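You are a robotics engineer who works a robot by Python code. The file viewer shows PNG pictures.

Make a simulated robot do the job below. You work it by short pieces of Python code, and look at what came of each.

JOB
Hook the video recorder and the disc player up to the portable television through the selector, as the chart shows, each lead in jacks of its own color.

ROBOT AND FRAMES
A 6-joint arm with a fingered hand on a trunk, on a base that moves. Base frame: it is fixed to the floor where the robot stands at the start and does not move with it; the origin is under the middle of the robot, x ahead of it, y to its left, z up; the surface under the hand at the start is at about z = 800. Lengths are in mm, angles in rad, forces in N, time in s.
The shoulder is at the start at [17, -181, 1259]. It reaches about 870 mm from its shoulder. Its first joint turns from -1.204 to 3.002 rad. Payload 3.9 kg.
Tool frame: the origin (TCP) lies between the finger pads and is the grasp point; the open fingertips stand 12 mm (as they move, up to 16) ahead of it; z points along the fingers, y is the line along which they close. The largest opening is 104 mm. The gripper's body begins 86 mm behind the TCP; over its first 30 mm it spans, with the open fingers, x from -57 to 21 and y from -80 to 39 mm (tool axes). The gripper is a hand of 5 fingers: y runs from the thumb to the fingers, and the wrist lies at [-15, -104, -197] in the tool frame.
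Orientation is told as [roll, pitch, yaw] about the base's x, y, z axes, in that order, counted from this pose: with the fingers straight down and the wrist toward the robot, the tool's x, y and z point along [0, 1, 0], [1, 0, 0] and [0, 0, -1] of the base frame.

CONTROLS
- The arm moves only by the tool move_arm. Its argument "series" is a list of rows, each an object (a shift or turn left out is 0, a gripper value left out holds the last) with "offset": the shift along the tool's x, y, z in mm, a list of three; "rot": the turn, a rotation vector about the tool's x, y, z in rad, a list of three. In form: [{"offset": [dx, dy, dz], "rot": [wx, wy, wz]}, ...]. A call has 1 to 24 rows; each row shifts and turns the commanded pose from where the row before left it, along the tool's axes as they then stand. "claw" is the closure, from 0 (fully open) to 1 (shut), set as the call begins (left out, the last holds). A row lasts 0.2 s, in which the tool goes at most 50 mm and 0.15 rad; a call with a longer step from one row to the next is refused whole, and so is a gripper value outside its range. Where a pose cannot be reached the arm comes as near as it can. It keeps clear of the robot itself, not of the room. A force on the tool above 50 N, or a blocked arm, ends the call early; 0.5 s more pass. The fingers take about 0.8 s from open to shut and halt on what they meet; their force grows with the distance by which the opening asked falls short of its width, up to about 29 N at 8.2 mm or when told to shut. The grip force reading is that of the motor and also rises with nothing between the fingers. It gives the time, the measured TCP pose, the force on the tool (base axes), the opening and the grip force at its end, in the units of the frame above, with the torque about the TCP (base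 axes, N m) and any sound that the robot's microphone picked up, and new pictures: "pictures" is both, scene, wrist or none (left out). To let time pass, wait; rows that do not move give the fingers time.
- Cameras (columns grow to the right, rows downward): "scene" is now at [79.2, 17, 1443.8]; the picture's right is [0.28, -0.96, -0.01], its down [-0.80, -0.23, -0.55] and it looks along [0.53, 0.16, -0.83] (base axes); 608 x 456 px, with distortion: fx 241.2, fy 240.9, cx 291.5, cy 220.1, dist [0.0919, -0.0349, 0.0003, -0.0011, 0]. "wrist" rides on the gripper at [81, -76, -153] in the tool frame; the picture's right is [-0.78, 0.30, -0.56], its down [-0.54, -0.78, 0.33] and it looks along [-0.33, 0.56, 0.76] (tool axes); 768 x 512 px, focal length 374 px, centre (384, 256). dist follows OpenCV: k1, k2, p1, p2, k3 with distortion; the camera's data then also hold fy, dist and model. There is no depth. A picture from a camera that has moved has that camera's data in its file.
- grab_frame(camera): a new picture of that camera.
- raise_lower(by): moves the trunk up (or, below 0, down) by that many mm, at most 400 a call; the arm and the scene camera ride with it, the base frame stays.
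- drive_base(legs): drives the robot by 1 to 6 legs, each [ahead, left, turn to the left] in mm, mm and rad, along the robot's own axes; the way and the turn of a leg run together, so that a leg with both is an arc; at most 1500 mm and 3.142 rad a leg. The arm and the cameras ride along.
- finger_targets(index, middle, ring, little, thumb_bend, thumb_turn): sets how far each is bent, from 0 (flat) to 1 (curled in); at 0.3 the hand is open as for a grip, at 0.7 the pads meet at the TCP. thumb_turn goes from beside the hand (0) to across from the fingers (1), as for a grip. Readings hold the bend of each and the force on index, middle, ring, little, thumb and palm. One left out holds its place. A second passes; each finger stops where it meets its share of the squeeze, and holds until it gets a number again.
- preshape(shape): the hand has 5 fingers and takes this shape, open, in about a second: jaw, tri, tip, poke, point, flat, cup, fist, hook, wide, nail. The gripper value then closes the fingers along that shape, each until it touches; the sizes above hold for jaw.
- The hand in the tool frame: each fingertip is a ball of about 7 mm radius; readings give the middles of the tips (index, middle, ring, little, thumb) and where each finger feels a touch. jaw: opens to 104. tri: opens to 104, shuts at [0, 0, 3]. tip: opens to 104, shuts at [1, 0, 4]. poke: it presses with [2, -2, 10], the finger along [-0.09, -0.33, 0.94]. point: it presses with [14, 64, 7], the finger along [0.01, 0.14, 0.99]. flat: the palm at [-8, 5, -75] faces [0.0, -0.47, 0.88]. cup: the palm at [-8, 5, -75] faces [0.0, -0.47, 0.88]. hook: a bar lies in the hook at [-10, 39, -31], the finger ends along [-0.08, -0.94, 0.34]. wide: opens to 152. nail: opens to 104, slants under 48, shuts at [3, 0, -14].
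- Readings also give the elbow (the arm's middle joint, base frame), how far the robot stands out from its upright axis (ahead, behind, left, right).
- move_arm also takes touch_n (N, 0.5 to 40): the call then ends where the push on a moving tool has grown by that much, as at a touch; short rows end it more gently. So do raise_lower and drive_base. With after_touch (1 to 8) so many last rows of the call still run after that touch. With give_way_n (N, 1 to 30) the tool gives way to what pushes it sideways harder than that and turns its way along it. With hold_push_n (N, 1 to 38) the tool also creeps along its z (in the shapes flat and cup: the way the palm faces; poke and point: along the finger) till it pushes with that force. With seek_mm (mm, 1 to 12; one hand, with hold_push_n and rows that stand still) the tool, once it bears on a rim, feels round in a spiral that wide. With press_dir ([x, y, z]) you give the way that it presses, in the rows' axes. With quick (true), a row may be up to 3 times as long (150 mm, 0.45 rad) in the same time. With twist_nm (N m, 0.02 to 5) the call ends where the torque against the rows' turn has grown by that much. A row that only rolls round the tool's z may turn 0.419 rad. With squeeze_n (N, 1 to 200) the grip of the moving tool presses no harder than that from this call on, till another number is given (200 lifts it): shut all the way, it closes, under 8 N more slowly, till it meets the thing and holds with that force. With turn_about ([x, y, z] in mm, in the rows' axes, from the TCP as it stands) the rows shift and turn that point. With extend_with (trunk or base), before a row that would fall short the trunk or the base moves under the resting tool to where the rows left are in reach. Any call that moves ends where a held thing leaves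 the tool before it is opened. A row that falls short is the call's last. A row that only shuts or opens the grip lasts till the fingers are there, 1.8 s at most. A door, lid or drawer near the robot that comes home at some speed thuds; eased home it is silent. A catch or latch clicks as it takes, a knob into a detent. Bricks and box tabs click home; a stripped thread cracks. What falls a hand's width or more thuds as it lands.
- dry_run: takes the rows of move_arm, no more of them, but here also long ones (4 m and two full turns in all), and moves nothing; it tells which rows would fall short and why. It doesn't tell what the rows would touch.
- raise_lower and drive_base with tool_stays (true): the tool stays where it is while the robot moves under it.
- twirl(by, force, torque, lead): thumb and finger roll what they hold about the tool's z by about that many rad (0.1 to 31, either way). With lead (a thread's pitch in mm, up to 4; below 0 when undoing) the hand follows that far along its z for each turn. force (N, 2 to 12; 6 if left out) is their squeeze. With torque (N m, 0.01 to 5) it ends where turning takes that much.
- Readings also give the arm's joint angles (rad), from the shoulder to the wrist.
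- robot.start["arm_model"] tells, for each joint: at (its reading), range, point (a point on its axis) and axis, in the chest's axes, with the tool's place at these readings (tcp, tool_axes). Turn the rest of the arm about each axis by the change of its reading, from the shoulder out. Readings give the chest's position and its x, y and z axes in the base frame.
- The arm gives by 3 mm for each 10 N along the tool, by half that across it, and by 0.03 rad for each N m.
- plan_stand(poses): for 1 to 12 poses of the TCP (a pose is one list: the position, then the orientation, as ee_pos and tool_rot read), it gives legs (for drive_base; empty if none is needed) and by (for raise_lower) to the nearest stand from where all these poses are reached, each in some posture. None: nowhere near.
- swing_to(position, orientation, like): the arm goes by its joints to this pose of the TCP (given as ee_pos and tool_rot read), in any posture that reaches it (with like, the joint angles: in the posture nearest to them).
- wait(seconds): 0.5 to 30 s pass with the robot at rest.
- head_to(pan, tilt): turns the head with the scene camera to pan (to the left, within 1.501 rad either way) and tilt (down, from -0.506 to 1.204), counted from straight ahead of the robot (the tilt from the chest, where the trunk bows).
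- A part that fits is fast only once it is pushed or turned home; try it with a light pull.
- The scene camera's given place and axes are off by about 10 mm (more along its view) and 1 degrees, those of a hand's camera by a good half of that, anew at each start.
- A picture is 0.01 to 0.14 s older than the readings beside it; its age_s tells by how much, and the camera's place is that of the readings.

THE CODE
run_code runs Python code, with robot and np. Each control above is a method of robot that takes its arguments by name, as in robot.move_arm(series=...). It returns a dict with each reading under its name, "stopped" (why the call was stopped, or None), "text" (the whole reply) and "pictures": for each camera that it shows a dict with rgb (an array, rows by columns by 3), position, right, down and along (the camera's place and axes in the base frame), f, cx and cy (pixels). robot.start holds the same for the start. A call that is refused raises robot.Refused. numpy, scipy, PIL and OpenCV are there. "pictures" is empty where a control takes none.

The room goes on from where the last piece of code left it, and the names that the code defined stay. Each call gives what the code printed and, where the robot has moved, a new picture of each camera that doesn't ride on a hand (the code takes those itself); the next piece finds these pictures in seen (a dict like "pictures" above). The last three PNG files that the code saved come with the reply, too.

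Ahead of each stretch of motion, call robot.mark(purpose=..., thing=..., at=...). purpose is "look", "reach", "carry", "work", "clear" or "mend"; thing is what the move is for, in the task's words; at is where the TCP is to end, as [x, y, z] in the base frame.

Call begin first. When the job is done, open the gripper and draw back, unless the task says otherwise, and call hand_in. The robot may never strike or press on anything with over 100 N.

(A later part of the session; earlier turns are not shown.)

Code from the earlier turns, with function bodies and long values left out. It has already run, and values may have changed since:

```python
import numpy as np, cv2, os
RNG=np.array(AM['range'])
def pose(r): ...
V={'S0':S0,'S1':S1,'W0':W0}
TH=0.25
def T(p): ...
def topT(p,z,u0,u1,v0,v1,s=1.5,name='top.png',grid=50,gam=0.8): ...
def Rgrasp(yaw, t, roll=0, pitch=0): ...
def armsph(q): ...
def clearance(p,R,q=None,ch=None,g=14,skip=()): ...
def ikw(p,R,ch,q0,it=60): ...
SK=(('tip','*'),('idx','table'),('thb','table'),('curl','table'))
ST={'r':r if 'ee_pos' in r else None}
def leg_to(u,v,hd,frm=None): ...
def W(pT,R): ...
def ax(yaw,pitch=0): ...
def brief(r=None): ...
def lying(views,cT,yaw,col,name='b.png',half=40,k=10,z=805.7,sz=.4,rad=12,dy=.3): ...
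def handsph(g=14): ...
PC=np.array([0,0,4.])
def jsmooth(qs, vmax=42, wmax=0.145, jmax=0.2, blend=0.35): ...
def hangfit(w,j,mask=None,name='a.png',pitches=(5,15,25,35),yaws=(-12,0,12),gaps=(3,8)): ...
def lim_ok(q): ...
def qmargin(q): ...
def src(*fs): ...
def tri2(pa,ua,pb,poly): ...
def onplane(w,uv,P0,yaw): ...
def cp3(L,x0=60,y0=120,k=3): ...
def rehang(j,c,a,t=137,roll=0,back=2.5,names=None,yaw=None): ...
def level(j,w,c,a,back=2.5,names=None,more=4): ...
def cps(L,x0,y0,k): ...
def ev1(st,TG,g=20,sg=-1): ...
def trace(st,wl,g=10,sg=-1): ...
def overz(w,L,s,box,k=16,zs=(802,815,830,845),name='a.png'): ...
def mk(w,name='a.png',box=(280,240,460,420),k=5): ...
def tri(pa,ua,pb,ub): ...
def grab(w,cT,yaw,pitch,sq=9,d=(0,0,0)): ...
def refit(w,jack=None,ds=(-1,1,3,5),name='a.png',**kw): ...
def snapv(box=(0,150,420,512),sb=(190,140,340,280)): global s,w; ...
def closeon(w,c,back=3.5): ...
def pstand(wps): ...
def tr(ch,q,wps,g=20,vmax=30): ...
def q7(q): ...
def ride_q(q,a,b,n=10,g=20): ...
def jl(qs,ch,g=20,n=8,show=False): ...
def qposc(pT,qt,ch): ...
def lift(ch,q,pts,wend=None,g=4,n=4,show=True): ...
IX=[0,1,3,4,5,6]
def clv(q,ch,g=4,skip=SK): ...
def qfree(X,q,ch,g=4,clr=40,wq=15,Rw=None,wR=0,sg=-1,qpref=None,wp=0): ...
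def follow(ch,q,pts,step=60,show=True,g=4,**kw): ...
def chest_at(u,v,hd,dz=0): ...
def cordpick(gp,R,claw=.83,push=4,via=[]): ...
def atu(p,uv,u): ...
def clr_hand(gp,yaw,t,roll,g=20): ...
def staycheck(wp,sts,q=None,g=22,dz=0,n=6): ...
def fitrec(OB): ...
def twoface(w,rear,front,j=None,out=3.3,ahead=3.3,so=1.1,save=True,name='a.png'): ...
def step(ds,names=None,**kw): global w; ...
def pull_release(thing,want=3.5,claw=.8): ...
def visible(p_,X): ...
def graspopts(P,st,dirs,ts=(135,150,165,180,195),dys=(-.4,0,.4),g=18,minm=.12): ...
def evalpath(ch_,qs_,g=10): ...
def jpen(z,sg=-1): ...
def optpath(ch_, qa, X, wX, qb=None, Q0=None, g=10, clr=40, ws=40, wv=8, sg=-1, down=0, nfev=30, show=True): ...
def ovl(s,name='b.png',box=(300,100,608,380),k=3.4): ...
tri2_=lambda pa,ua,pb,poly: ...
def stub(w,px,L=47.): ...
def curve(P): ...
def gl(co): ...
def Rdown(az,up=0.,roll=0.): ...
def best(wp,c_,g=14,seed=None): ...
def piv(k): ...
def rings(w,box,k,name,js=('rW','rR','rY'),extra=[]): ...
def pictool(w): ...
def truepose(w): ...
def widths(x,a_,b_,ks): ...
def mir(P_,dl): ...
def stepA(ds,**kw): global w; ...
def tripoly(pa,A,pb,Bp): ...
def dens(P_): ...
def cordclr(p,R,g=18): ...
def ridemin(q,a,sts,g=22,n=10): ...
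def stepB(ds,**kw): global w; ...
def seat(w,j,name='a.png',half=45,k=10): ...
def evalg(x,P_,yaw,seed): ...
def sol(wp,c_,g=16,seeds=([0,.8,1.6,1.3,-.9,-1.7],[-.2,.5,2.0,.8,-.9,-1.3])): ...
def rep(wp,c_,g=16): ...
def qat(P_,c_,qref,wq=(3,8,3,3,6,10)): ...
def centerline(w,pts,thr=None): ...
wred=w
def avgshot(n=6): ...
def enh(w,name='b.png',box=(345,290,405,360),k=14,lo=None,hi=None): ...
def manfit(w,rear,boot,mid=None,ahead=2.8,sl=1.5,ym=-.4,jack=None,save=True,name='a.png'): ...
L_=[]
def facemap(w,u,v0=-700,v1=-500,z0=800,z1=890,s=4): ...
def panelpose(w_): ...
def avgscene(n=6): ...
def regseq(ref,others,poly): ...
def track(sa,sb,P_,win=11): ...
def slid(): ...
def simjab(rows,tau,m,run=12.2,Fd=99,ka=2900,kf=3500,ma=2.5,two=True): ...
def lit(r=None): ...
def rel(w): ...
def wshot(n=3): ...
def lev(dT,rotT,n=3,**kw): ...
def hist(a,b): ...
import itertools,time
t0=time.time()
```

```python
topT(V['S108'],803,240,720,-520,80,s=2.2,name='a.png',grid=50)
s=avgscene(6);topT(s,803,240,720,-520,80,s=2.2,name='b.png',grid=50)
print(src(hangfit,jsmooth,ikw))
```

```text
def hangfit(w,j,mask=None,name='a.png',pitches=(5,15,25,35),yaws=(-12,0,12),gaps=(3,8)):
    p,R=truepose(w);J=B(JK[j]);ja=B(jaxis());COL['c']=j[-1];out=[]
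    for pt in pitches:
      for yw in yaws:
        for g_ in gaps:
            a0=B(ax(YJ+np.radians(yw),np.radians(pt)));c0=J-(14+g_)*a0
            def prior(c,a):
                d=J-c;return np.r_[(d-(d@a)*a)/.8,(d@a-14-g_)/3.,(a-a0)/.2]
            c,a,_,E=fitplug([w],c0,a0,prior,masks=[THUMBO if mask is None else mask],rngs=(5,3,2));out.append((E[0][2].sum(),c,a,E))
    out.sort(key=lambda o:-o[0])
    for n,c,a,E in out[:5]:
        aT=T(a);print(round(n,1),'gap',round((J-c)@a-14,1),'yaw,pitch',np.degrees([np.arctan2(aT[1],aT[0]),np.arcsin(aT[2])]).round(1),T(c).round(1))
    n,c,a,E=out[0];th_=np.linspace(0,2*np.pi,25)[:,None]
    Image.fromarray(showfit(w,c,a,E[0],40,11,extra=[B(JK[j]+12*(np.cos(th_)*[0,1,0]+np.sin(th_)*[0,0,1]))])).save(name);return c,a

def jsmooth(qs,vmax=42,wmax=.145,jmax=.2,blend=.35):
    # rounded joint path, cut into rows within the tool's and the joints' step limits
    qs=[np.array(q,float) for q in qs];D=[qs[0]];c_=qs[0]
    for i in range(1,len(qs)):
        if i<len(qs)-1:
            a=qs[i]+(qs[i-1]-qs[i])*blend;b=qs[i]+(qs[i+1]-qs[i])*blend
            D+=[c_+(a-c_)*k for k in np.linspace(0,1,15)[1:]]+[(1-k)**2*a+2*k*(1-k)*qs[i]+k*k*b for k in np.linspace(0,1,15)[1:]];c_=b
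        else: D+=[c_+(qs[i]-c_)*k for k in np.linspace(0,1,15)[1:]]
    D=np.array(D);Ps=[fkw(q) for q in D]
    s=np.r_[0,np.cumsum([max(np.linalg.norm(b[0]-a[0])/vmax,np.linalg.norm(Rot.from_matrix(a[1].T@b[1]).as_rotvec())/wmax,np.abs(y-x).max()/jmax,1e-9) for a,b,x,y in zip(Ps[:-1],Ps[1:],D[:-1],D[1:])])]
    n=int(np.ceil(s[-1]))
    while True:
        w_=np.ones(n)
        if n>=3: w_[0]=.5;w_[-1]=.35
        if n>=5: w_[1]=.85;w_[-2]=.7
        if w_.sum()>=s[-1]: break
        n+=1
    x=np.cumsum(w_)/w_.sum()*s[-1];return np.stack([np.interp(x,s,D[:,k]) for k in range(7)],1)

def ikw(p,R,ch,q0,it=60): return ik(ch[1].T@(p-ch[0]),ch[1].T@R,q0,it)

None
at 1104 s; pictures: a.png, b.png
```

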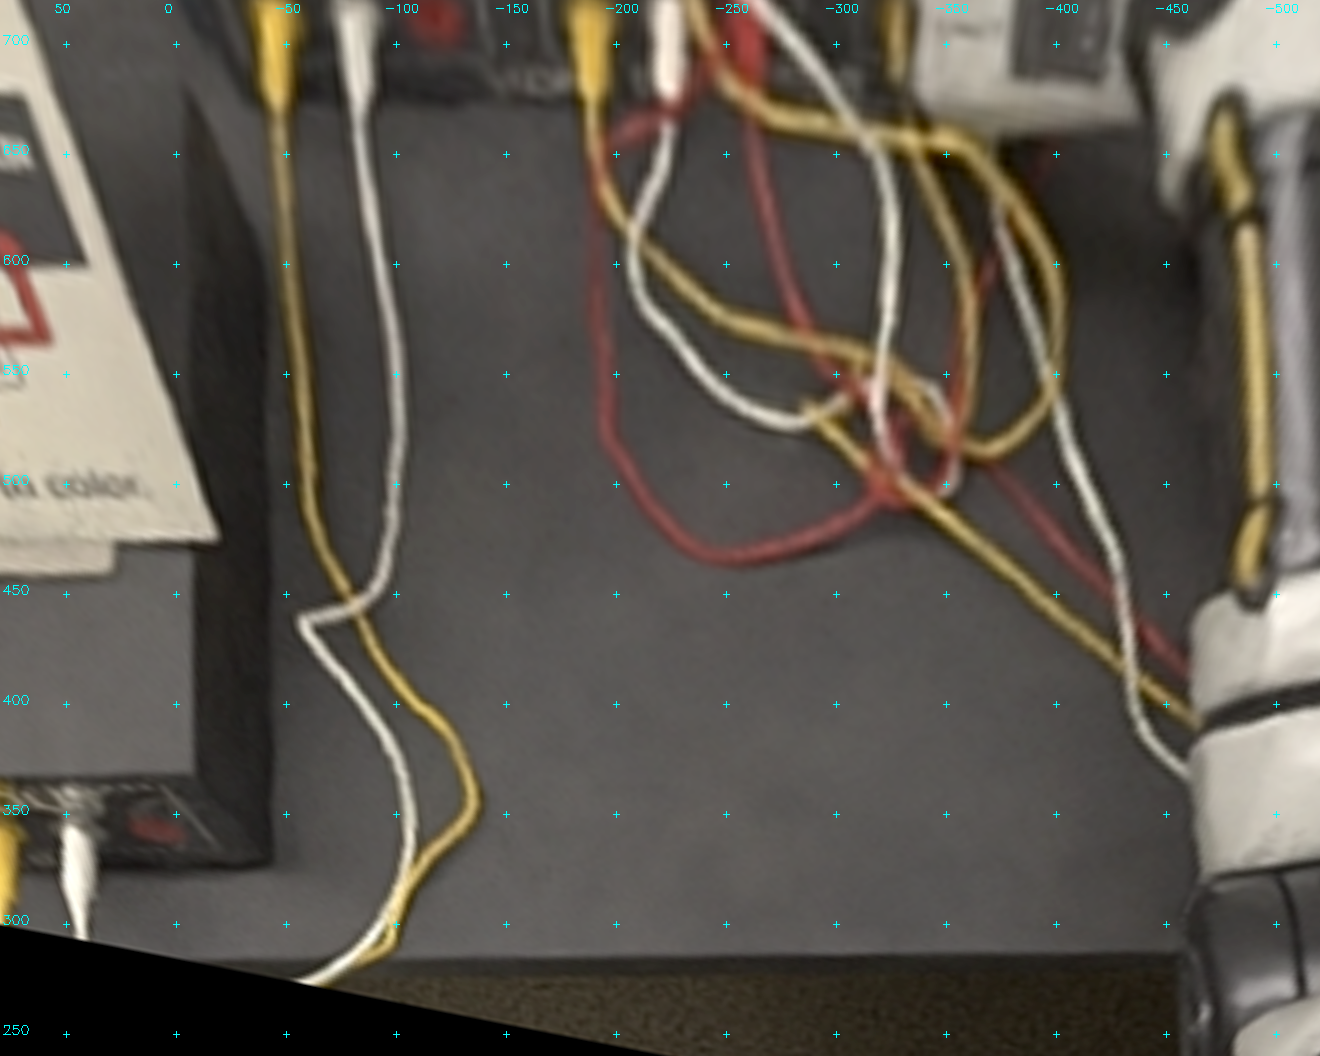

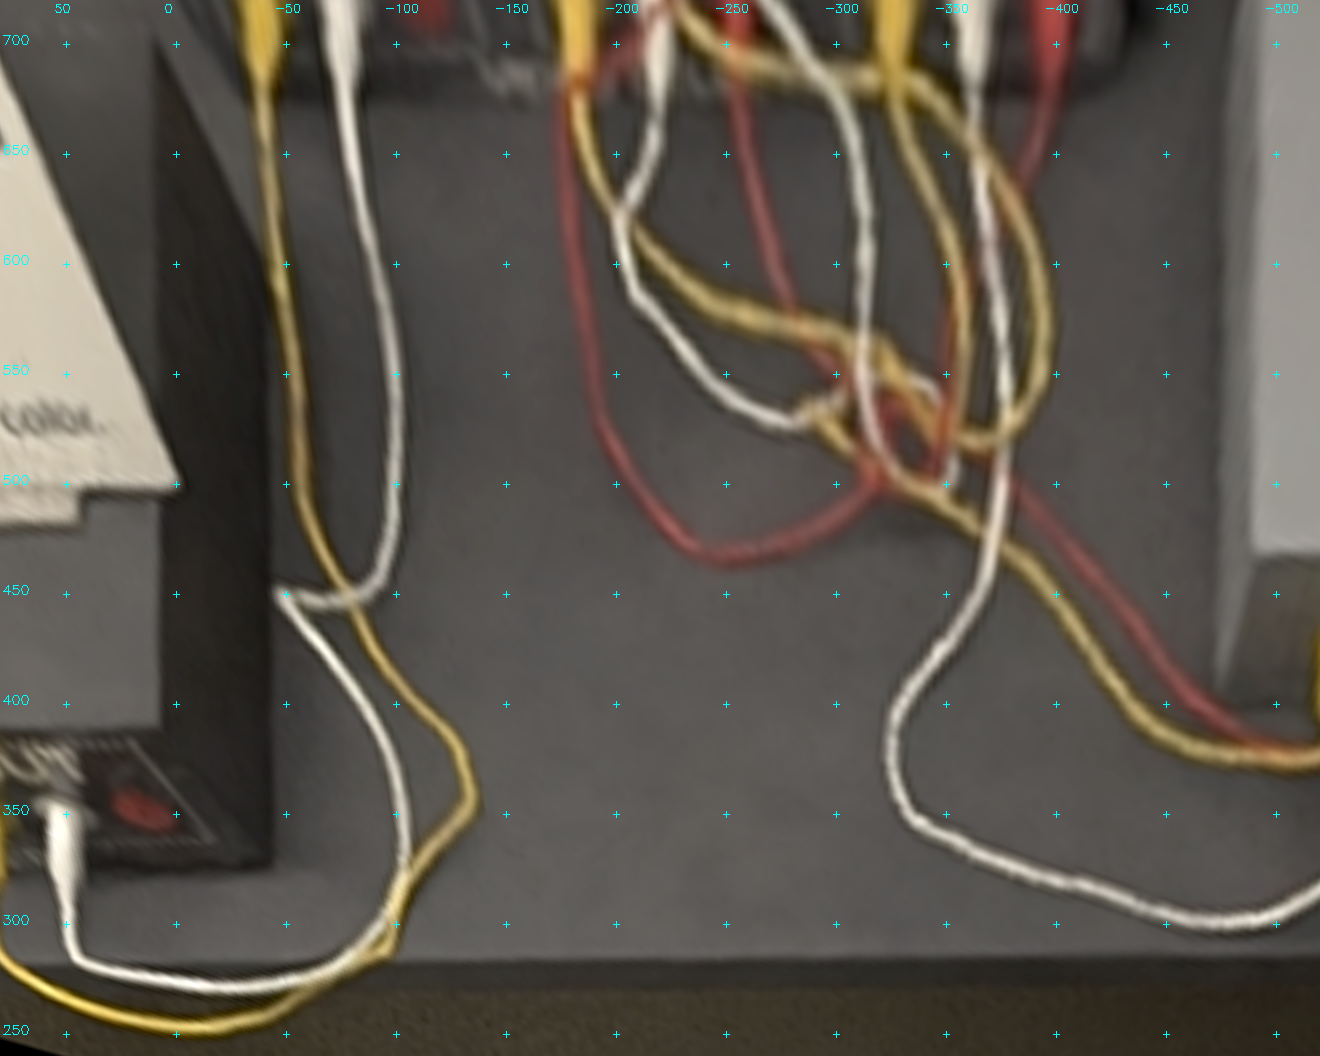

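```python
def chain(wps,c_,q,g=20):
    for wp in wps:
        q,e=ikw(*wp,c_,q,it=150);cl=[z for z in clearance(*wp,q,c_,g,SK) if z[2]!='table'];print('    ',T(wp[0]+wp[1]@PC).round(0),round(e,1),q[IX].round(2),round(qmargin(q),2),cl[0],cl[1])
    return q
def fetch(tA=25,rl=-4): return [W([870,-545,870],Rgrasp(1.55,tA,rl)),W([884,-525,807.3],Rgrasp(1.51,tA,rl)),W([800,-545,885],Rgrasp(2.0,tA-5,0)),W([680,-560,925],Rgrasp(2.45,10,0)),W([490,-575,899],Rgrasp(2.75,5,0)),W([700,-650,880],Rgrasp(-.4,165,0)),W([660,-600,1100],Rgrasp(-.3,160,0)),W([600,-500,1380],Rgrasp(0,135,15))]
for st in [(50,-400,1.0),(55,-350,1.0),(55,-420,.9),(60,-380,1.1)]:
    print(st);chain(fetch(),chest_at(*st),q7([.4,.95,.8,.9,-.8,.3]))
```

```text
(50, -400, 1.0)
     [ 870. -545.  870.] 0.0 [-0.65  1.5   1.08  2.26 -0.15  0.19] 0.5 (56.0, 'curl', 'wallB') (62.0, 'curl', 'lip')
     [ 884. -525.  807.] 0.0 [-0.02  1.08  0.84  1.4  -0.4   0.39] 0.81 (24.0, 'curl', 'lip') (43.0, 'curl', 'wallB')
     [ 800. -545.  885.] 160.4 [-0.82  1.67  0.79  2.86 -0.78 -0.8 ] 0.0 (86.0, 'idx', 'shelf') (101.0, 'thb', 'disc')
     [ 680. -560.  925.] 174.6 [-0.76  1.79  1.2   2.86 -0.48 -1.2 ] 0.0 (44.0, 'hub', 'tv') (46.0, 'thb', 'disc')
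     [ 490. -575.  899.] 330.6 [-0.92  1.84  1.5   2.86 -0.34 -2.08] 0.0 (17.0, 'idx', 'disc') (18.0, 'hub', 'tv')
     [ 700. -650.  880.] 176.1 [-0.64  1.53  0.86  2.52 -0.92 -1.8 ] 0.34 (7.0, 'thb', 'disc') (73.0, 'wrist', 'wallR')
     [ 660. -600. 1100.] 337.4 [ 0.26  1.8   2.51  1.54 -1.35  0.31] 0.0 (120.0, 'wrist', 'wallR') (171.0, 'curl', 'tv')
     [ 600. -500. 1380.] 98.2 [ 1.25  1.99  2.14  1.85 -1.58 -0.26] 0.37 (58.0, 'elbow', 'wallR') (259.0, 'idx', 'tv')
(55, -350, 1.0)
     [ 870. -545.  870.] 0.0 [-0.65  1.49  0.85  2.81 -0.34 -0.38] 0.06 (56.0, 'curl', 'wallB') (62.0, 'curl', 'lip')
     [ 884. -525.  807.] 0.0 [-0.05  1.14  0.71  1.79 -0.43  0.02] 0.67 (24.0, 'curl', 'lip') (43.0, 'curl', 'wallB')
     [ 800. -545.  885.] 196.4 [-1.15  1.74  0.49  2.86 -0.99 -0.96] 0.0 (86.0, 'idx', 'shelf') (101.0, 'thb', 'disc')
     [ 680. -560.  925.] 260.0 [-1.15  1.77  0.03  2.86 -2.01 -1.5 ] 0.0 (46.0, 'thb', 'disc') (93.0, 'idx', 'shelf')
     [ 490. -575.  899.] 334.7 [-1.15  1.67  0.03  2.86 -2.01 -2.17] 0.0 (17.0, 'idx', 'disc') (88.0, 'hub', 'wallR')
     [ 700. -650.  880.] 244.0 [-1.15  1.6   0.07  2.86 -1.55 -1.89] 0.0 (7.0, 'thb', 'disc') (54.0, 'hub', 'wallR')
     [ 660. -600. 1100.] 222.2 [-1.15  1.8   0.03  2.86 -2.01 -2.28] 0.0 (113.0, 'fore', 'wallB') (120.0, 'wrist', 'wallR')
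     [ 600. -500. 1380.] 442.4 [-1.15  1.96  0.03  2.86 -2.01 -2.78] 0.0 (92.0, 'fore', 'wallB') (147.0, 'elbow', 'tv')
(55, -420, 0.9)
     [ 870. -545.  870.] 0.0 [-0.14  1.19  1.16  1.21 -0.45  0.72] 1.01 (56.0, 'curl', 'wallB') (62.0, 'curl', 'lip')
     [ 884. -525.  807.] 0.0 [ 0.23  0.93  0.85  1.08 -0.52  0.43] 0.82 (24.0, 'curl', 'lip') (43.0, 'curl', 'wallB')
     [ 800. -545.  885.] 0.0 [-0.62  1.63  1.17  2.63 -0.43 -0.46] 0.23 (86.0, 'idx', 'shelf') (101.0, 'thb', 'disc')
     [ 680. -560.  925.] 186.4 [-0.55  1.84  1.4   2.86 -0.39 -0.95] 0.0 (46.0, 'thb', 'disc') (69.0, 'hub', 'tv')
     [ 490. -575.  899.] 237.3 [-0.87  1.85  1.59  2.86 -0.36 -1.75] 0.0 (17.0, 'idx', 'disc') (75.0, 'hub', 'tv')
     [ 700. -650.  880.] 176.2 [-0.88  1.78  1.13  2.86 -0.45 -2.05] 0.0 (7.0, 'thb', 'disc') (73.0, 'wrist', 'wallR')
     [ 660. -600. 1100.] 221.0 [ 0.33  1.48  2.22  1.32 -1.66  0.13] 0.3 (107.0, 'elbow', 'wallR') (171.0, 'curl', 'tv')
     [ 600. -500. 1380.] 107.8 [ 1.37  1.47  2.34  1.58 -1.79 -0.14] 0.18 (110.0, 'elbow', 'wallR') (259.0, 'idx', 'tv')
(60, -380, 1.1)
     [ 870. -545.  870.] 271.7 [-1.15  1.71  0.03  2.86 -1.33 -0.47] 0.0 (56.0, 'curl', 'wallB') (62.0, 'curl', 'lip')
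     [ 884. -525.  807.] 328.4 [-1.15  1.73  0.03  2.86 -1.23 -0.44] 0.0 (24.0, 'curl', 'lip') (43.0, 'curl', 'wallB')
     [ 800. -545.  885.] 261.0 [-1.15  1.7   0.03  2.86 -1.63 -0.82] 0.0 (86.0, 'idx', 'shelf') (99.0, 'fore', 'wallB')
     [ 680. -560.  925.] 250.4 [-1.15  1.7   0.03  2.86 -2.01 -1.44] 0.0 (46.0, 'thb', 'disc') (93.0, 'idx', 'shelf')
     [ 490. -575.  899.] 328.7 [-1.15  1.61  0.03  2.86 -2.01 -1.97] 0.0 (17.0, 'idx', 'disc') (99.0, 'hub', 'wallR')
     [ 700. -650.  880.] 212.9 [-1.15  1.61  0.17  2.86 -1.49 -1.96] 0.0 (7.0, 'thb', 'disc') (73.0, 'wrist', 'wallR')
     [ 660. -600. 1100.] 231.1 [-1.15  1.75  0.03  2.86 -2.01 -2.27] 0.0 (90.0, 'fore', 'wallB') (120.0, 'wrist', 'wallR')
     [ 600. -500. 1380.] 460.3 [-1.15  1.91  0.03  2.86 -2.01 -2.83] 0.0 (72.0, 'fore', 'wallB') (130.0, 'elbow', 'tv')
at 1104 s; pictures: none, as the robot has not moved
```

```python
def fetch(tA=25,rl=-4): return [W([870,-545,870],Rgrasp(1.55,tA,rl)),W([884,-525,807.3],Rgrasp(1.51,tA,rl)),W([800,-530,885],Rgrasp(1.8,tA-5,0)),W([680,-525,925],Rgrasp(2.1,10,0)),W([540,-530,899],Rgrasp(2.35,5,0)),W([600,-580,940],Rgrasp(-.8,170,0)),W([702,-665,880],Rgrasp(-.8,165,0)),W([680,-600,1100],Rgrasp(-.7,160,10)),W([660,-520,1330],Rgrasp(-.6,140,25))]
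for st in [(73,-425,.6,-83),(73,-470,.6,-83),(73,-450,.5,-83),(45,-440,.75,-30)]:
    print(st);chain(fetch(),chest_at(*st),q7([.6,.7,.9,.7,-.8,.3]))
print([(t_,n,r_['stands out'],round(r_['chest position'][2]-1259)) for t_,n,r_ in L_ if 590<t_<640][:6])
```

```text
(73, -425, 0.6, -83)
     [ 870. -545.  870.] 0.0 [ 0.54  0.81  1.3   0.79 -1.02  0.55] 0.99 (23.0, 'elbow', 'disc') (56.0, 'curl', 'wallB')
     [ 884. -525.  807.] 0.0 [ 0.61  0.67  1.1   0.67 -0.9   0.48] 0.88 (4.0, 'elbow', 'disc') (24.0, 'curl', 'lip')
     [ 800. -530.  885.] 0.0 [ 0.38  0.96  1.58  1.   -1.14  0.49] 0.86 (40.0, 'elbow', 'disc') (68.0, 'elbow', 'wallR')
     [ 680. -525.  925.] 72.9 [-0.19  1.66  2.12  1.3  -0.67  0.72] 0.39 (-7.0, 'elbow', 'wallR') (46.0, 'thb', 'disc')
     [ 540. -530.  899.] 173.8 [-0.31  1.65  2.51  1.35 -0.67  0.48] 0.0 (-7.0, 'elbow', 'wallR') (17.0, 'idx', 'disc')
     [ 600. -580.  940.] 173.3 [ 0.14  1.18  2.51  1.23 -1.52  0.36] 0.0 (13.0, 'elbow', 'wallR') (57.0, 'idx', 'disc')
     [ 702. -665.  880.] 244.2 [-0.2   1.37  2.17  1.29 -0.85  0.02] 0.34 (-18.0, 'elbow', 'wallR') (5.0, 'thb', 'disc')
     [ 680. -600. 1100.] 137.1 [ 0.69  1.24  2.33  1.29 -1.69  0.21] 0.18 (35.0, 'elbow', 'wallR') (142.0, 'elbow', 'disc')
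     [ 660. -520. 1330.] 0.0 [ 0.72  1.94  2.28  1.23 -1.04  0.39] 0.23 (-36.0, 'elbow', 'wallR') (205.0, 'idx', 'tv')
(73, -470, 0.6, -83)
     [ 870. -545.  870.] 0.0 [ 0.6   0.7   1.31  0.66 -1.06  0.58] 0.91 (9.0, 'elbow', 'disc') (56.0, 'curl', 'wallB')
     [ 884. -525.  807.] 0.0 [ 0.66  0.57  1.1   0.55 -0.92  0.53] 0.8 (-4.0, 'elbow', 'disc') (24.0, 'curl', 'lip')
     [ 800. -530.  885.] 0.0 [ 0.48  0.8   1.58  0.84 -1.25  0.5 ] 0.76 (12.0, 'elbow', 'disc') (69.0, 'elbow', 'wallR')
     [ 680. -525.  925.] 0.5 [-0.07  1.45  2.11  1.09 -0.89  0.79] 0.4 (-59.0, 'elbow', 'wallR') (46.0, 'thb', 'disc')
     [ 540. -530.  899.] 90.7 [-0.02  1.04  2.51  1.1  -1.39  0.5 ] 0.0 (-30.0, 'elbow', 'wallR') (17.0, 'idx', 'disc')
     [ 600. -580.  940.] 135.2 [ 0.07  1.19  2.51  1.13 -1.44  0.42] 0.0 (-38.0, 'elbow', 'wallR') (57.0, 'idx', 'disc')
     [ 702. -665.  880.] 177.8 [-0.44  1.73  2.16  1.21 -0.5   0.3 ] 0.35 (-41.0, 'elbow', 'wallR') (5.0, 'thb', 'disc')
     [ 680. -600. 1100.] 105.3 [ 0.48  1.39  2.33  1.22 -1.4   0.28] 0.18 (-40.0, 'elbow', 'wallR') (167.0, 'idx', 'tv')
     [ 660. -520. 1330.] 63.7 [ 1.42  0.46  2.18  0.34 -2.01 -0.41] 0.0 (170.0, 'elbow', 'tv') (172.0, 'elbow', 'disc')
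(73, -450, 0.5, -83)
     [ 870. -545.  870.] 0.0 [ 0.74  0.57  1.21  0.6  -1.1   0.44] 0.83 (11.0, 'elbow', 'disc') (56.0, 'curl', 'wallB')
     [ 884. -525.  807.] 0.0 [ 0.78  0.46  0.98  0.52 -0.92  0.4 ] 0.74 (6.0, 'elbow', 'disc') (24.0, 'curl', 'lip')
     [ 800. -530.  885.] 0.0 [ 0.62  0.63  1.49  0.75 -1.34  0.36] 0.67 (0.0, 'elbow', 'disc') (76.0, 'idx', 'shelf')
     [ 680. -525.  925.] 0.0 [ 0.33  0.89  2.04  0.95 -1.43  0.43] 0.47 (19.0, 'elbow', 'disc') (19.0, 'elbow', 'wallR')
     [ 540. -530.  899.] 90.6 [-0.3   1.58  2.51  1.11 -0.73  0.62] 0.0 (-69.0, 'elbow', 'wallR') (17.0, 'idx', 'disc')
     [ 600. -580.  940.] 96.0 [-0.18  1.65  2.47  1.08 -0.88  0.57] 0.05 (-65.0, 'elbow', 'wallR') (57.0, 'idx', 'disc')
     [ 702. -665.  880.] 71.4 [-0.36  1.65  2.03  1.05 -0.55  0.3 ] 0.49 (-64.0, 'elbow', 'wallR') (5.0, 'thb', 'disc')
     [ 680. -600. 1100.] 56.4 [ 0.56  1.26  2.26  1.18 -1.44  0.14] 0.26 (-34.0, 'elbow', 'wallR') (137.0, 'elbow', 'disc')
     [ 660. -520. 1330.] 50.3 [ 1.42  0.38  2.13  0.35 -2.01 -0.45] 0.0 (169.0, 'elbow', 'disc') (178.0, 'elbow', 'tv')
(45, -440, 0.75, -30)
     [ 870. -545.  870.] 0.0 [ 0.41  0.9   1.1   0.9  -0.8   0.51] 1.05 (56.0, 'curl', 'wallB') (62.0, 'curl', 'lip')
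     [ 884. -525.  807.] 0.0 [ 0.61  0.74  0.77  0.81 -0.69  0.34] 0.74 (24.0, 'curl', 'lip') (43.0, 'curl', 'wallB')
     [ 800. -530.  885.] 0.0 [ 0.14  1.08  1.42  1.11 -0.88  0.5 ] 1.09 (61.0, 'elbow', 'wallR') (76.0, 'idx', 'shelf')
     [ 680. -525.  925.] 142.7 [-0.58  1.8   2.05  1.35 -0.3   0.79] 0.47 (46.0, 'thb', 'disc') (55.0, 'elbow', 'wallR')
     [ 540. -530.  899.] 288.3 [-0.62  1.72  2.51  1.46 -0.3   0.3 ] 0.0 (17.0, 'idx', 'disc') (41.0, 'elbow', 'wallR')
     [ 600. -580.  940.] 300.5 [-0.22  1.31  2.51  1.33 -1.12  0.25] 0.0 (15.0, 'elbow', 'wallR') (57.0, 'idx', 'disc')
     [ 702. -665.  880.] 266.6 [-0.17  1.19  2.06  1.26 -0.99 -0.1 ] 0.46 (5.0, 'thb', 'disc') (21.0, 'elbow', 'wallR')
     [ 680. -600. 1100.] 226.7 [ 0.51  1.23  2.42  1.28 -1.74  0.31] 0.1 (68.0, 'elbow', 'wallR') (167.0, 'idx', 'tv')
     [ 660. -520. 1330.] 53.7 [ 0.9   1.32  2.34  0.96 -1.72  0.19] 0.18 (66.0, 'elbow', 'wallR') (205.0, 'idx', 'tv')
[(595.8, 'S61', [484.0, 326.0, 289.0, 546.0], -82), (598.5, 'W198', [508.0, 326.0, 289.0, 756.0], -83), (600.8, 'W199', [492.0, 326.0, 289.0, 819.0], -83), (603.2, 'W200', [490.0, 326.0, 289.0, 820.0], -83), (604.4, 'W201', [489.0, 326.0, 289.0, 809.0], -83), (607.2, 'W202', [503.0, 326.0, 289.0, 778.0], -83)]
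at 1104 s; pictures: none, as the robot has not moved
```

```python
Sg=(42,-430,.9)
print(Sg);chain([W([800,-535,935],Rgrasp(1.6,20,-15)),W([865,-540,860],Rgrasp(1.53,25,-4)),W([884,-525,807.3],Rgrasp(1.51,25,-4)),W([790,-530,925],Rgrasp(1.7,20,-10))],chest_at(*Sg),q7([.4,.95,.8,.9,-.8,.3]))
for Sc in [(0,-400,.2),(0,-370,.3),(0,-420,.35)]:
    print(Sc);chain([W([790,-530,925],Rgrasp(1.7,20,-10)),W([680,-525,925],Rgrasp(2.1,10,0)),W([530,-530,899],Rgrasp(2.45,5,0)),W([600,-580,940],Rgrasp(-.7,170,0)),W([702,-650,880],Rgrasp(-.7,165,0)),W([680,-600,1100],Rgrasp(-.6,160,0)),W([620,-500,1370],Rgrasp(-.3,135,10))],chest_at(*Sc),q7([.6,.7,.9,.7,-.8,.3]))
```

```text
(42, -430, 0.9)
     [ 800. -535.  935.] 68.5 [-0.57  1.42  1.11 -1.05  0.07  3.  ] 0.0 (67.0, 'elbow', 'wallR') (93.0, 'idx', 'shelf')
     [ 865. -540.  860.] 0.0 [ 0.12  1.08  0.64 -1.38  0.53  2.98] 0.02 (59.0, 'curl', 'lip') (62.0, 'curl', 'wallB')
     [ 884. -525.  807.] 31.3 [ 0.68  0.87  0.03 -1.32  0.54  2.34] 0.0 (24.0, 'curl', 'lip') (27.0, 'hub', 'disc')
     [ 790. -530.  925.] 60.7 [-0.65  1.47  1.08 -0.91  0.19  3.  ] 0.0 (69.0, 'elbow', 'wallR') (83.0, 'idx', 'shelf')
(0, -400, 0.2)
     [ 790. -530.  925.] 0.0 [ 1.07  0.2   0.59  0.57 -0.87 -0.16] 0.55 (83.0, 'idx', 'shelf') (97.0, 'thb', 'disc')
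     [ 680. -525.  925.] 0.0 [ 0.8   0.21  1.21  0.55 -1.43 -0.3 ] 0.49 (46.0, 'thb', 'disc') (66.0, 'idx', 'shelf')
     [ 530. -530.  899.] 0.0 [ 0.35  0.32  1.86  0.77 -1.63 -0.4 ] 0.38 (17.0, 'idx', 'disc') (113.0, 'elbow', 'p_dR')
     [ 600. -580.  940.] 0.0 [ 0.49  0.35  1.76  0.62 -1.58 -0.57] 0.43 (57.0, 'idx', 'disc') (123.0, 'elbow', 'p_dR')
     [ 702. -650.  880.] 0.0 [ 0.74  0.37  1.11  0.63 -1.24 -0.94] 0.63 (5.0, 'thb', 'disc') (106.0, 'wrist', 'wallR')
     [ 680. -600. 1100.] 0.0 [ 0.94  0.33  1.52  0.56 -1.74 -0.78] 0.26 (138.0, 'elbow', 'disc') (156.0, 'wrist', 'wallR')
     [ 620. -500. 1370.] 0.0 [ 1.33  0.12  1.8   0.51 -1.99 -0.88] 0.02 (219.0, 'wrist', 'wallR') (237.0, 'idx', 'tv')
(0, -370, 0.3)
     [ 790. -530.  925.] 0.0 [ 0.93  0.38  0.81  0.67 -0.95 -0.11] 0.7 (83.0, 'idx', 'shelf') (97.0, 'thb', 'disc')
     [ 680. -525.  925.] 0.0 [ 0.68  0.43  1.33  0.72 -1.42 -0.23] 0.58 (46.0, 'thb', 'disc') (66.0, 'idx', 'shelf')
     [ 530. -530.  899.] 0.0 [ 0.17  0.68  1.94  1.02 -1.4  -0.26] 0.57 (17.0, 'idx', 'disc') (84.0, 'elbow', 'wallR')
     [ 600. -580.  940.] 0.0 [ 0.32  0.68  1.84  0.86 -1.4  -0.42] 0.6 (57.0, 'idx', 'disc') (92.0, 'elbow', 'wallR')
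     [ 702. -650.  880.] 0.0 [ 0.61  0.58  1.19  0.8  -1.2  -0.89] 0.8 (5.0, 'thb', 'disc') (106.0, 'wrist', 'wallR')
     [ 680. -600. 1100.] 0.0 [ 0.83  0.61  1.61  0.78 -1.69 -0.68] 0.32 (139.0, 'elbow', 'disc') (144.0, 'elbow', 'wallR')
     [ 620. -500. 1370.] 0.0 [ 1.29  0.4   1.89  0.72 -1.99 -0.77] 0.02 (219.0, 'wrist', 'wallR') (234.0, 'elbow', 'disc')
(0, -420, 0.35)
     [ 790. -530.  925.] 0.0 [ 0.86  0.35  0.93  0.58 -0.96  0.03] 0.65 (83.0, 'idx', 'shelf') (97.0, 'thb', 'disc')
     [ 680. -525.  925.] 0.0 [ 0.65  0.39  1.39  0.65 -1.43 -0.15] 0.58 (46.0, 'thb', 'disc') (66.0, 'idx', 'shelf')
     [ 530. -530.  899.] 0.0 [ 0.18  0.57  1.99  0.89 -1.45 -0.2 ] 0.52 (17.0, 'idx', 'disc') (71.0, 'elbow', 'wallR')
     [ 600. -580.  940.] 0.0 [ 0.31  0.61  1.9   0.75 -1.45 -0.35] 0.56 (57.0, 'idx', 'disc') (74.0, 'elbow', 'wallR')
     [ 702. -650.  880.] 0.0 [ 0.54  0.56  1.31  0.74 -1.21 -0.76] 0.75 (5.0, 'thb', 'disc') (105.0, 'elbow', 'wallR')
     [ 680. -600. 1100.] 0.0 [ 0.8   0.57  1.68  0.71 -1.72 -0.61] 0.29 (122.0, 'elbow', 'wallR') (126.0, 'elbow', 'disc')
     [ 620. -500. 1370.] 9.2 [ 1.3   0.28  1.9   0.55 -2.01 -0.79] 0.0 (219.0, 'wrist', 'wallR') (234.0, 'elbow', 'disc')
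at 1104 s; pictures: none, as the robot has not moved
```

```python
from PIL import Image
s=robot.grab_frame(camera='scene')['pictures']['scene'];w=robot.grab_frame(camera='wrist')['pictures']['wrist']
Image.fromarray(s['rgb']).resize((1216,912),Image.LANCZOS).save('a.png');Image.fromarray(w['rgb']).save('b.png')
brief();print(ST['r']['text'])
```

```text
t 1104.3 | pinch [ 351.7 -555.1  898.6] F [-0.  -0.1 -0.1] gap 18.1 grip 0.0 ff [0.0, 0.1, 0.0, 0.0, 0.0, 0.1] q [ 0.04  0.46  2.05  0.9  -1.07 -1.41]
   >> stops so far: 2
t: 1104.3
ee_pos: [475.3, -451.3, 901.4]
tool_rot: [-0.792, -0.053, 1.671]
force: [0.0, -0.1, -0.1]
moment: [-0.02, -0.01, -0.02]
finger_gap: 18.1
finger_force: 0.0
shape: fingers
bend: [0.58, 1.0, 1.0, 0.39, 0.67, 1.0]
finger forces: [0.0, 0.1, 0.0, 0.0, 0.0, 0.1]
fingertips: [[6.4, 23.8, 4.0], [-9.8, -6.8, -56.8], [-25.3, -8.6, -61.5], [-47.1, 48.8, -14.2], [-1.4, -10.0, 1.8]]
joint angles: [0.038, 0.459, 0.0, 2.051, 0.902, -1.072, -1.412]
elbow: [64.7, -660.3, 961.7]
joints allow a turn about the tool's z of: [1.222, -1.222]
trunk travel left (down, up): [-362.0, 95.0]
robot x, y, heading: [-76.6, -363.8, 0.307]
stands out: [545.0, 286.0, 284.0, 399.0]
chest position: [-101.0, -371.8, 1258.4]
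chest axes: [[0.954, 0.2986, -0.0257], [-0.2986, 0.9544, 0.0029], [0.0253, 0.0049, 0.9997]]
head pan, tilt: [-0.374, 0.564]
stops so far: 2
at 1104 s; pictures: a.png, b.png
```

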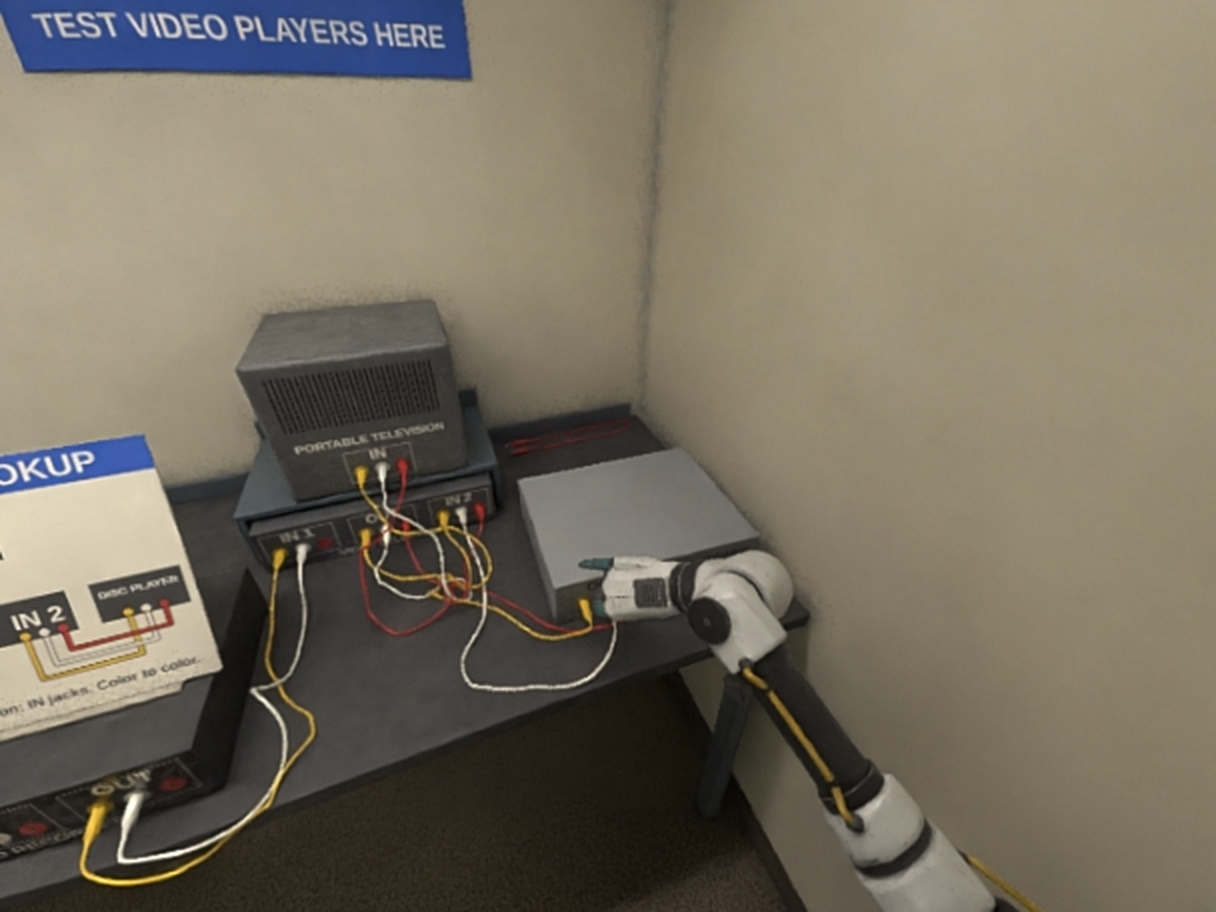

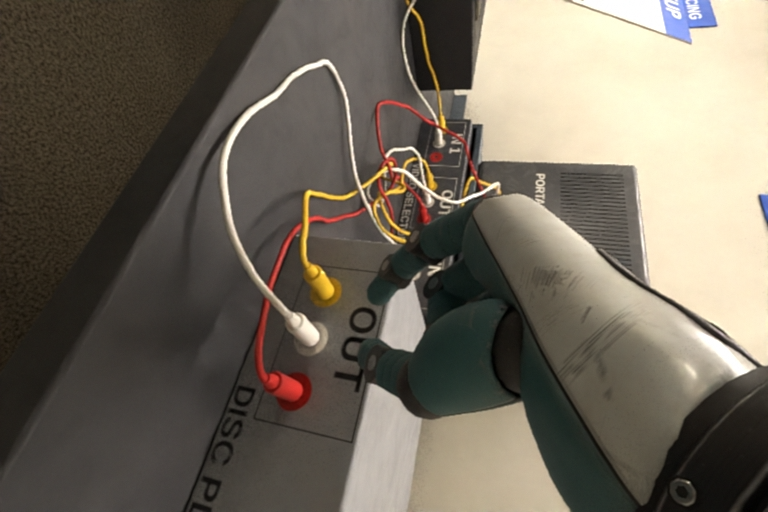

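```python
print(len(L_))
last=None
for t_,n,r_ in L_:
    p_,R_=pose(r_);P_=T(p_+R_@PC)
    if P_[0]>680 and P_[1]<-430 or P_[2]>1150:
        x,y,hd=r_['robot x, y, heading'];yy=T(R_[:,1]);yw=np.arctan2(-yy[0],yy[1]);a_=ax(yw);tt=np.degrees(np.arctan2(T(R_[:,2])@a_,T(R_[:,2])[2]))
        print(round(t_),n[:5],P_.round().astype(int),'y',round(yw,2),'t',round(tt),'r',round(np.degrees(np.arcsin(yy[2]))),np.round(r_['joint angles'],2)[IX],T([x,y,0])[:2].round().astype(int),round(hd-TH,2),round(r_['chest position'][2]-1259),r_['finger_gap'])
```

```text
343
7 S4 [ 599 -396 1162] y -1.22 t -180 r 0 [ 0.37  1.5   2.11  1.35 -1.35  0.56] [  44 -148] 0.35 -1 104.1
598 W198 [ 846 -766  894] y -1.24 t 149 r -12 [ 0.55  0.96  1.22  0.44 -1.32 -0.25] [  73 -425] 0.6 -83 20.0
601 W199 [ 880 -827  829] y -1.35 t 146 r 0 [ 0.49  0.92  0.94  0.29 -0.85 -0.11] [  73 -425] 0.6 -83 17.7
603 W200 [ 879 -831  809] y -1.34 t 146 r 0 [ 0.5   0.89  0.87  0.27 -0.79 -0.12] [  73 -425] 0.6 -83 0.1
604 W201 [ 873 -822  840] y -1.33 t 150 r 0 [ 0.42  0.98  1.03  0.42 -0.9  -0.09] [  73 -425] 0.6 -83 0.1
607 W202 [ 865 -790  807] y -1.4 t 148 r 0 [ 0.43  0.86  1.03  0.2  -0.93  0.06] [  73 -425] 0.6 -83 11.1
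608 W203 [ 865 -786  821] y -1.39 t 150 r 0 [ 0.42  0.9   1.09  0.27 -0.97  0.05] [  73 -425] 0.6 -83 0.1
611 W204 [ 864 -789  810] y -1.4 t 148 r 1 [ 0.42  0.87  1.05  0.2  -0.92  0.07] [  73 -425] 0.6 -82 0.0
612 W205 [ 863 -791  809] y -1.4 t 148 r 1 [ 0.42  0.87  1.05  0.2  -0.92  0.07] [  73 -425] 0.6 -82 0.0
614 W206 [ 905 -776  819] y -1.27 t 155 r 7 [ 0.56  0.88  0.9   0.45 -0.74 -0.18] [  73 -425] 0.6 -84 14.7
617 W207 [ 907 -777  809] y -1.27 t 155 r 7 [ 0.59  0.86  0.84  0.44 -0.71 -0.22] [  73 -425] 0.6 -82 0.2
619 W208 [ 870 -744  864] y -1.2 t 157 r 0 [ 0.43  0.99  1.23  0.57 -1.04 -0.12] [  73 -425] 0.6 -83 0.2
624 W209 [ 760 -586 1299] y -0.82 t 143 r 27 [ 1.07  1.1   2.    0.74 -1.66 -0.07] [  73 -425] 0.6 -83 0.2
632 S63 [ 585 -361 1334] y -1.12 t 143 r 27 [ 1.09  1.03  1.97  0.68 -1.69 -0.13] [-20   0] 0.31 -49 0.2
638 W210 [ 582 -110 1256] y -0.34 t 137 r 22 [ 0.78  0.6   2.22  0.83 -1.56 -0.46] [-20   0] 0.31 -1 0.2
642 W211 [ 565  -86 1365] y -0.17 t 121 r 32 [ 0.96  0.54  2.25  0.81 -1.49 -0.48] [-20   0] 0.31 -1 0.2
647 S66 [ 565  -85 1364] y -0.17 t 121 r 32 [ 0.96  0.54  2.25  0.81 -1.49 -0.48] [-20   0] 0.31 -1 0.2
764 S83 [ 400 -145 1241] y 0.02 t 136 r -5 [ 0.78  1.22  1.83  1.54 -1.49 -1.16] [-233  119] 0.35 -2 21.2
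771 W257 [ 712  126 1240] y 0.72 t 136 r -5 [ 0.78  1.22  1.82  1.54 -1.49 -1.16] [ 59 -70] 1.05 -1 21.2
787 W263 [ 690   99 1302] y 0.86 t 133 r -4 [ 0.92  1.31  1.78  1.76 -1.57 -1.27] [ 59 -70] 1.05 -1 0.0
790 W264 [ 675   79 1467] y 0.84 t 112 r 8 [ 1.26  1.28  1.74  1.76 -1.45 -1.21] [ 59 -70] 1.05 -1 0.0
792 S87 [ 633 -111 1468] y 0.49 t 112 r 8 [ 1.25  1.28  1.75  1.76 -1.45 -1.21] [ -1 -45] 0.7 0 0.0
799 S88 [ 634 -115 1467] y 0.49 t 112 r 8 [ 1.53  0.58  1.39  1.43 -1.72 -1.46] [-18   1] 0.3 -1 0.0
804 W267 [ 521 -174 1255] y -1.17 t 139 r 31 [ 0.82 -0.03  2.35 -0.45 -1.8  -0.59] [-18   1] 0.3 -1 0.0
902 W304 [ 738  126 1243] y -0.8 t -156 r -7 [ 0.88  1.34  1.44  1.36 -1.76  0.54] [ 45 -79] 1.26 -1 18.0
919 W308 [ 705  113 1534] y 0.79 t 113 r 30 [ 1.52  1.27  1.5   1.58 -1.5  -0.99] [ 45 -79] 1.25 0 0.0
960 W320 [ 703  115 1534] y 0.87 t 107 r 20 [ 1.51  1.28  1.52  1.61 -1.52 -1.19] [ 45 -79] 1.25 0 0.2
965 W321 [ 527 -308 1535] y 0.47 t 107 r 20 [ 1.51  1.28  1.52  1.61 -1.52 -1.19] [-158 -236] 0.86 0 0.2
977 S102 [ 526 -314 1536] y 0.46 t 107 r 20 [ 1.84 -0.01  0.74  1.17 -1.34 -1.64] [-168 -331] 0.04 0 0.2
985 W322 [ 412 -526 1345] y 0.2 t 125 r 36 [ 1.07  0.65  1.7   1.73 -1.37 -1.  ] [-168 -331] 0.04 -1 0.2
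at 1104 s; pictures: none, as the robot has not moved
```

```python
th='red lead for the video recorder';ST['est']=pose(ST['r'])
print(SK,PC,IX,RNG.round(2).tolist())
RA=Rgrasp(1.51,25,-4);gA=np.array([884,-525,807.3])
wA=W(gA,RA);wH=W(gA+[0,0,24],RA);wM=W([860,-528,900],RA);wU=W([790,-530,925],RA)
for st in [(45,-440,.75,-30),(55,-420,.9,0),(73,-425,.6,-83),(45,-430,.8,-20),(45,-440,.65,-50)]:
    c_=chest_at(*st);print(st)
    q_=sol(wU,c_,seeds=([0.3,.9,1.5,.8,-1.2,-.2],[0,.8,1.6,1.3,-.9,-1.7]))
    if q_ is None: print('none');continue
    chain([wU,wM,wH,wA],c_,q_)
```

```text
(('tip', '*'), ('idx', 'table'), ('thb', 'table'), ('curl', 'table')) [0. 0. 4.] [0, 1, 3, 4, 5, 6] [[-1.15, 2.97], [-0.4, 2.57], [0.0, 0.0], [0.03, 2.51], [-2.86, 2.86], [-2.01, 2.01], [-3.0, 3.0]]
(45, -440, 0.75, -30)
none
(55, -420, 0.9, 0)
none
(73, -425, 0.6, -83)
     [ 790. -530.  925.] 0.0 [ 0.13  1.15  1.82  0.81 -0.97  1.12] 0.69 (16.0, 'elbow', 'wallR') (79.0, 'elbow', 'disc')
     [ 860. -528.  900.] 0.0 [ 0.53  0.82  1.43  0.72 -1.1   0.69] 0.91 (22.0, 'elbow', 'disc') (67.0, 'curl', 'wallB')
     [ 884. -525.  831.] 0.0 [ 0.61  0.69  1.16  0.67 -0.95  0.52] 0.91 (9.0, 'elbow', 'disc') (28.0, 'curl', 'lip')
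     [ 884. -525.  807.] 0.0 [ 0.61  0.67  1.1   0.67 -0.9   0.48] 0.88 (4.0, 'elbow', 'disc') (24.0, 'curl', 'lip')
(45, -430, 0.8, -20)
none
(45, -440, 0.65, -50)
     [ 790. -530.  925.] 0.0 [ 0.2   1.    1.66  0.74 -0.98  0.99] 0.85 (43.0, 'elbow', 'wallR') (76.0, 'elbow', 'disc')
     [ 860. -528.  900.] 0.0 [ 0.58  0.77  1.22  0.69 -1.    0.6 ] 0.97 (55.0, 'elbow', 'disc') (67.0, 'curl', 'wallB')
     [ 884. -525.  831.] 0.0 [ 0.73  0.65  0.85  0.68 -0.82  0.36] 0.81 (28.0, 'curl', 'lip') (43.0, 'curl', 'wallB')
     [ 884. -525.  807.] 0.0 [ 0.76  0.63  0.74  0.7  -0.76  0.3 ] 0.71 (24.0, 'curl', 'lip') (43.0, 'curl', 'wallB')
at 1104 s; pictures: none, as the robot has not moved
```

```python
for st in [(45,-440,.75,-30),(55,-420,.9,0),(45,-430,.8,-20),(50,-440,.7,-40),(55,-430,.7,-50)]:
    c_=chest_at(*st);print(st)
    q_,e=ikw(*wU,c_,q7([0.2,1,1.66,.74,-.98,.99]),it=150)
    chain([wU,wM,wH,wA],c_,q_)
print(L_[-1][0]);
import inspect
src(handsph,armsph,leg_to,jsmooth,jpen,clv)
```

```text
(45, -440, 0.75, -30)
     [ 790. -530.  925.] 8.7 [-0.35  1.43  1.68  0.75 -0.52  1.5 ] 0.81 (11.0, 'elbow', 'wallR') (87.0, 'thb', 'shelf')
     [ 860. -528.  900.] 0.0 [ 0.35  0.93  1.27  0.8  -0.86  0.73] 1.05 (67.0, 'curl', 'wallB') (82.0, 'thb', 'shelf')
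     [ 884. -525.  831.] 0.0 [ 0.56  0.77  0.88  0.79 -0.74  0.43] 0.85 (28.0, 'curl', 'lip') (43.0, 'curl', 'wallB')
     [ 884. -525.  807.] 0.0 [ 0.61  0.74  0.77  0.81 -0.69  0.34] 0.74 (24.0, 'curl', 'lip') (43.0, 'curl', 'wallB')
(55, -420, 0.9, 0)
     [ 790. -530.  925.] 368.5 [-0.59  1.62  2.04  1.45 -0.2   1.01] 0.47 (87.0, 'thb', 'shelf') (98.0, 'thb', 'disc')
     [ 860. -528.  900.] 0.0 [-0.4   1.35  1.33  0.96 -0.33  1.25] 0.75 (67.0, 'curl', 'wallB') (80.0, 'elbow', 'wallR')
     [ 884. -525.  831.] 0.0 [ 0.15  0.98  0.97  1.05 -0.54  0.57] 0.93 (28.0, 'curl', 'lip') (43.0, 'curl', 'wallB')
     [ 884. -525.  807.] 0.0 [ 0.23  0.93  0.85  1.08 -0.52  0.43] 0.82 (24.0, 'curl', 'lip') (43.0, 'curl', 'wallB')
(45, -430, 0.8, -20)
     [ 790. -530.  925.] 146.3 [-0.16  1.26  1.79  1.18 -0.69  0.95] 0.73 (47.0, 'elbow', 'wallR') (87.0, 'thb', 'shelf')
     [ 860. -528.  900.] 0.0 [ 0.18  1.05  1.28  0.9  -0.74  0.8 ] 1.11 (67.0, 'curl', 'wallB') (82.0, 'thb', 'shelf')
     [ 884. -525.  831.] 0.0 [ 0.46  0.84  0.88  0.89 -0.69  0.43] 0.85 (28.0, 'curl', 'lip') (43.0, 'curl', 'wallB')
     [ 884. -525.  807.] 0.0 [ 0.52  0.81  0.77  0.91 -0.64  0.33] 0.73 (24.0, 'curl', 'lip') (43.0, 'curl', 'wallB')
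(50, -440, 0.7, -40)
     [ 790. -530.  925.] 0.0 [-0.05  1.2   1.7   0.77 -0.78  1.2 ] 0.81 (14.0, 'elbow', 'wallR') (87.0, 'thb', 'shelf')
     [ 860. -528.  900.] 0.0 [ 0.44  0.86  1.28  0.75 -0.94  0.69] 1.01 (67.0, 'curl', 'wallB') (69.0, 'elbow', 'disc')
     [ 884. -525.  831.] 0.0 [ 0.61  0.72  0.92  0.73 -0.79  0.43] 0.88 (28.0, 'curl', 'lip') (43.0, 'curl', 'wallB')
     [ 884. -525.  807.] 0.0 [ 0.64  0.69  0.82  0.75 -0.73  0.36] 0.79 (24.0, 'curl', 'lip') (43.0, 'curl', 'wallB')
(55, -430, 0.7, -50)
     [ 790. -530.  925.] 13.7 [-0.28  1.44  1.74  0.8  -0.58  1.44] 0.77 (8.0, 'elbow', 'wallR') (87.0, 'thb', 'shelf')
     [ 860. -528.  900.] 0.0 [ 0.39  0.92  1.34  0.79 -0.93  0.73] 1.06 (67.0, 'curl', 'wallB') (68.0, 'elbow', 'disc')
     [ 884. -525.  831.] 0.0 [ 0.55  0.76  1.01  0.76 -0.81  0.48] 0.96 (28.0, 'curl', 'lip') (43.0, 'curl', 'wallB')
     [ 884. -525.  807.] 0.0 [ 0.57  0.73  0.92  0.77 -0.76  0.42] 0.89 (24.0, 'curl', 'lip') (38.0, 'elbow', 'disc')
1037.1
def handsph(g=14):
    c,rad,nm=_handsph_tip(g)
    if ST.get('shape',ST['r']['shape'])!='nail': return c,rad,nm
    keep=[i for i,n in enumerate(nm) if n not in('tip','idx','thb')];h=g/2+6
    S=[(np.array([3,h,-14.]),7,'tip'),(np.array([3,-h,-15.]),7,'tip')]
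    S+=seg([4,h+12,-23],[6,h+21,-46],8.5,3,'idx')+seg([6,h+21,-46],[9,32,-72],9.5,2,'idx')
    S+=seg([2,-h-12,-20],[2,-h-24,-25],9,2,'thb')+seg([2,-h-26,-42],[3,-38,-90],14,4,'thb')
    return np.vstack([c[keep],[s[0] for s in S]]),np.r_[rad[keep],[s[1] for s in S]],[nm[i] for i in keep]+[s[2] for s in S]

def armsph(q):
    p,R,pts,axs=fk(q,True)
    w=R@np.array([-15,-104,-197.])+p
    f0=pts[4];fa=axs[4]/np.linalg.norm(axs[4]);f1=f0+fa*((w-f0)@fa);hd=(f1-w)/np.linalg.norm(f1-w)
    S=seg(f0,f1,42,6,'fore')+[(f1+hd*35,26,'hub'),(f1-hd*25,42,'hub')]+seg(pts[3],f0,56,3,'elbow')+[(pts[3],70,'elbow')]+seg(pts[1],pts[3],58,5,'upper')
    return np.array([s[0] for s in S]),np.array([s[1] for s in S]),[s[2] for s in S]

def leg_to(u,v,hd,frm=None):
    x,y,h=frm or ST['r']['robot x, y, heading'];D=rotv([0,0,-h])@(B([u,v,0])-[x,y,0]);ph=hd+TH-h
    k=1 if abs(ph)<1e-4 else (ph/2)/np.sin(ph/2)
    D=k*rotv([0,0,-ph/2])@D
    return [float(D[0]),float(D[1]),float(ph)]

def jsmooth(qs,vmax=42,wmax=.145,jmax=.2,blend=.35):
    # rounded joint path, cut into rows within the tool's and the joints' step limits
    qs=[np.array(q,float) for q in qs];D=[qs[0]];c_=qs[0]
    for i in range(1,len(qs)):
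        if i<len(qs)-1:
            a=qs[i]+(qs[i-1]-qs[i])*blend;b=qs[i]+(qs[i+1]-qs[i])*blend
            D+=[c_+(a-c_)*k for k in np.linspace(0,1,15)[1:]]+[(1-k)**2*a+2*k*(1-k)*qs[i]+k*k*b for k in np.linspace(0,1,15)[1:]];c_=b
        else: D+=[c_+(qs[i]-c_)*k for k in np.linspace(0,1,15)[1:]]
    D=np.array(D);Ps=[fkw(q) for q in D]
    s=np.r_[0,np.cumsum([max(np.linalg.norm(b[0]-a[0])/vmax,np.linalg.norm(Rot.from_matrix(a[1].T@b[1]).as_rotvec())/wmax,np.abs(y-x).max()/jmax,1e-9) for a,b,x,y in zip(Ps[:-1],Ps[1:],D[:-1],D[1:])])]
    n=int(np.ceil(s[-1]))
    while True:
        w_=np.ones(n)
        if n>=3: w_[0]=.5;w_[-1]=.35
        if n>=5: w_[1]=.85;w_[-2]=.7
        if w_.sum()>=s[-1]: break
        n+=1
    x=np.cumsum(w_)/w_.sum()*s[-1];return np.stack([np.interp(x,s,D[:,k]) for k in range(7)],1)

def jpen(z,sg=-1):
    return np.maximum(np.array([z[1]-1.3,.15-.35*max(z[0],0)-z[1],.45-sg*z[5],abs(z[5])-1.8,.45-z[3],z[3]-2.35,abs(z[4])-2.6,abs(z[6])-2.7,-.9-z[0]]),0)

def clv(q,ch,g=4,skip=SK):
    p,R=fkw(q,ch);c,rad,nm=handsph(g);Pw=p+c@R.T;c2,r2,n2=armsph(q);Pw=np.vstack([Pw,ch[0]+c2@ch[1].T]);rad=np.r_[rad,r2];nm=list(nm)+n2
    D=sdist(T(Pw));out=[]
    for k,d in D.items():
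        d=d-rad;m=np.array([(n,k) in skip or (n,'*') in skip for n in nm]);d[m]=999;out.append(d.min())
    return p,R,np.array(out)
at 1104 s; pictures: none, as the robot has not moved
```

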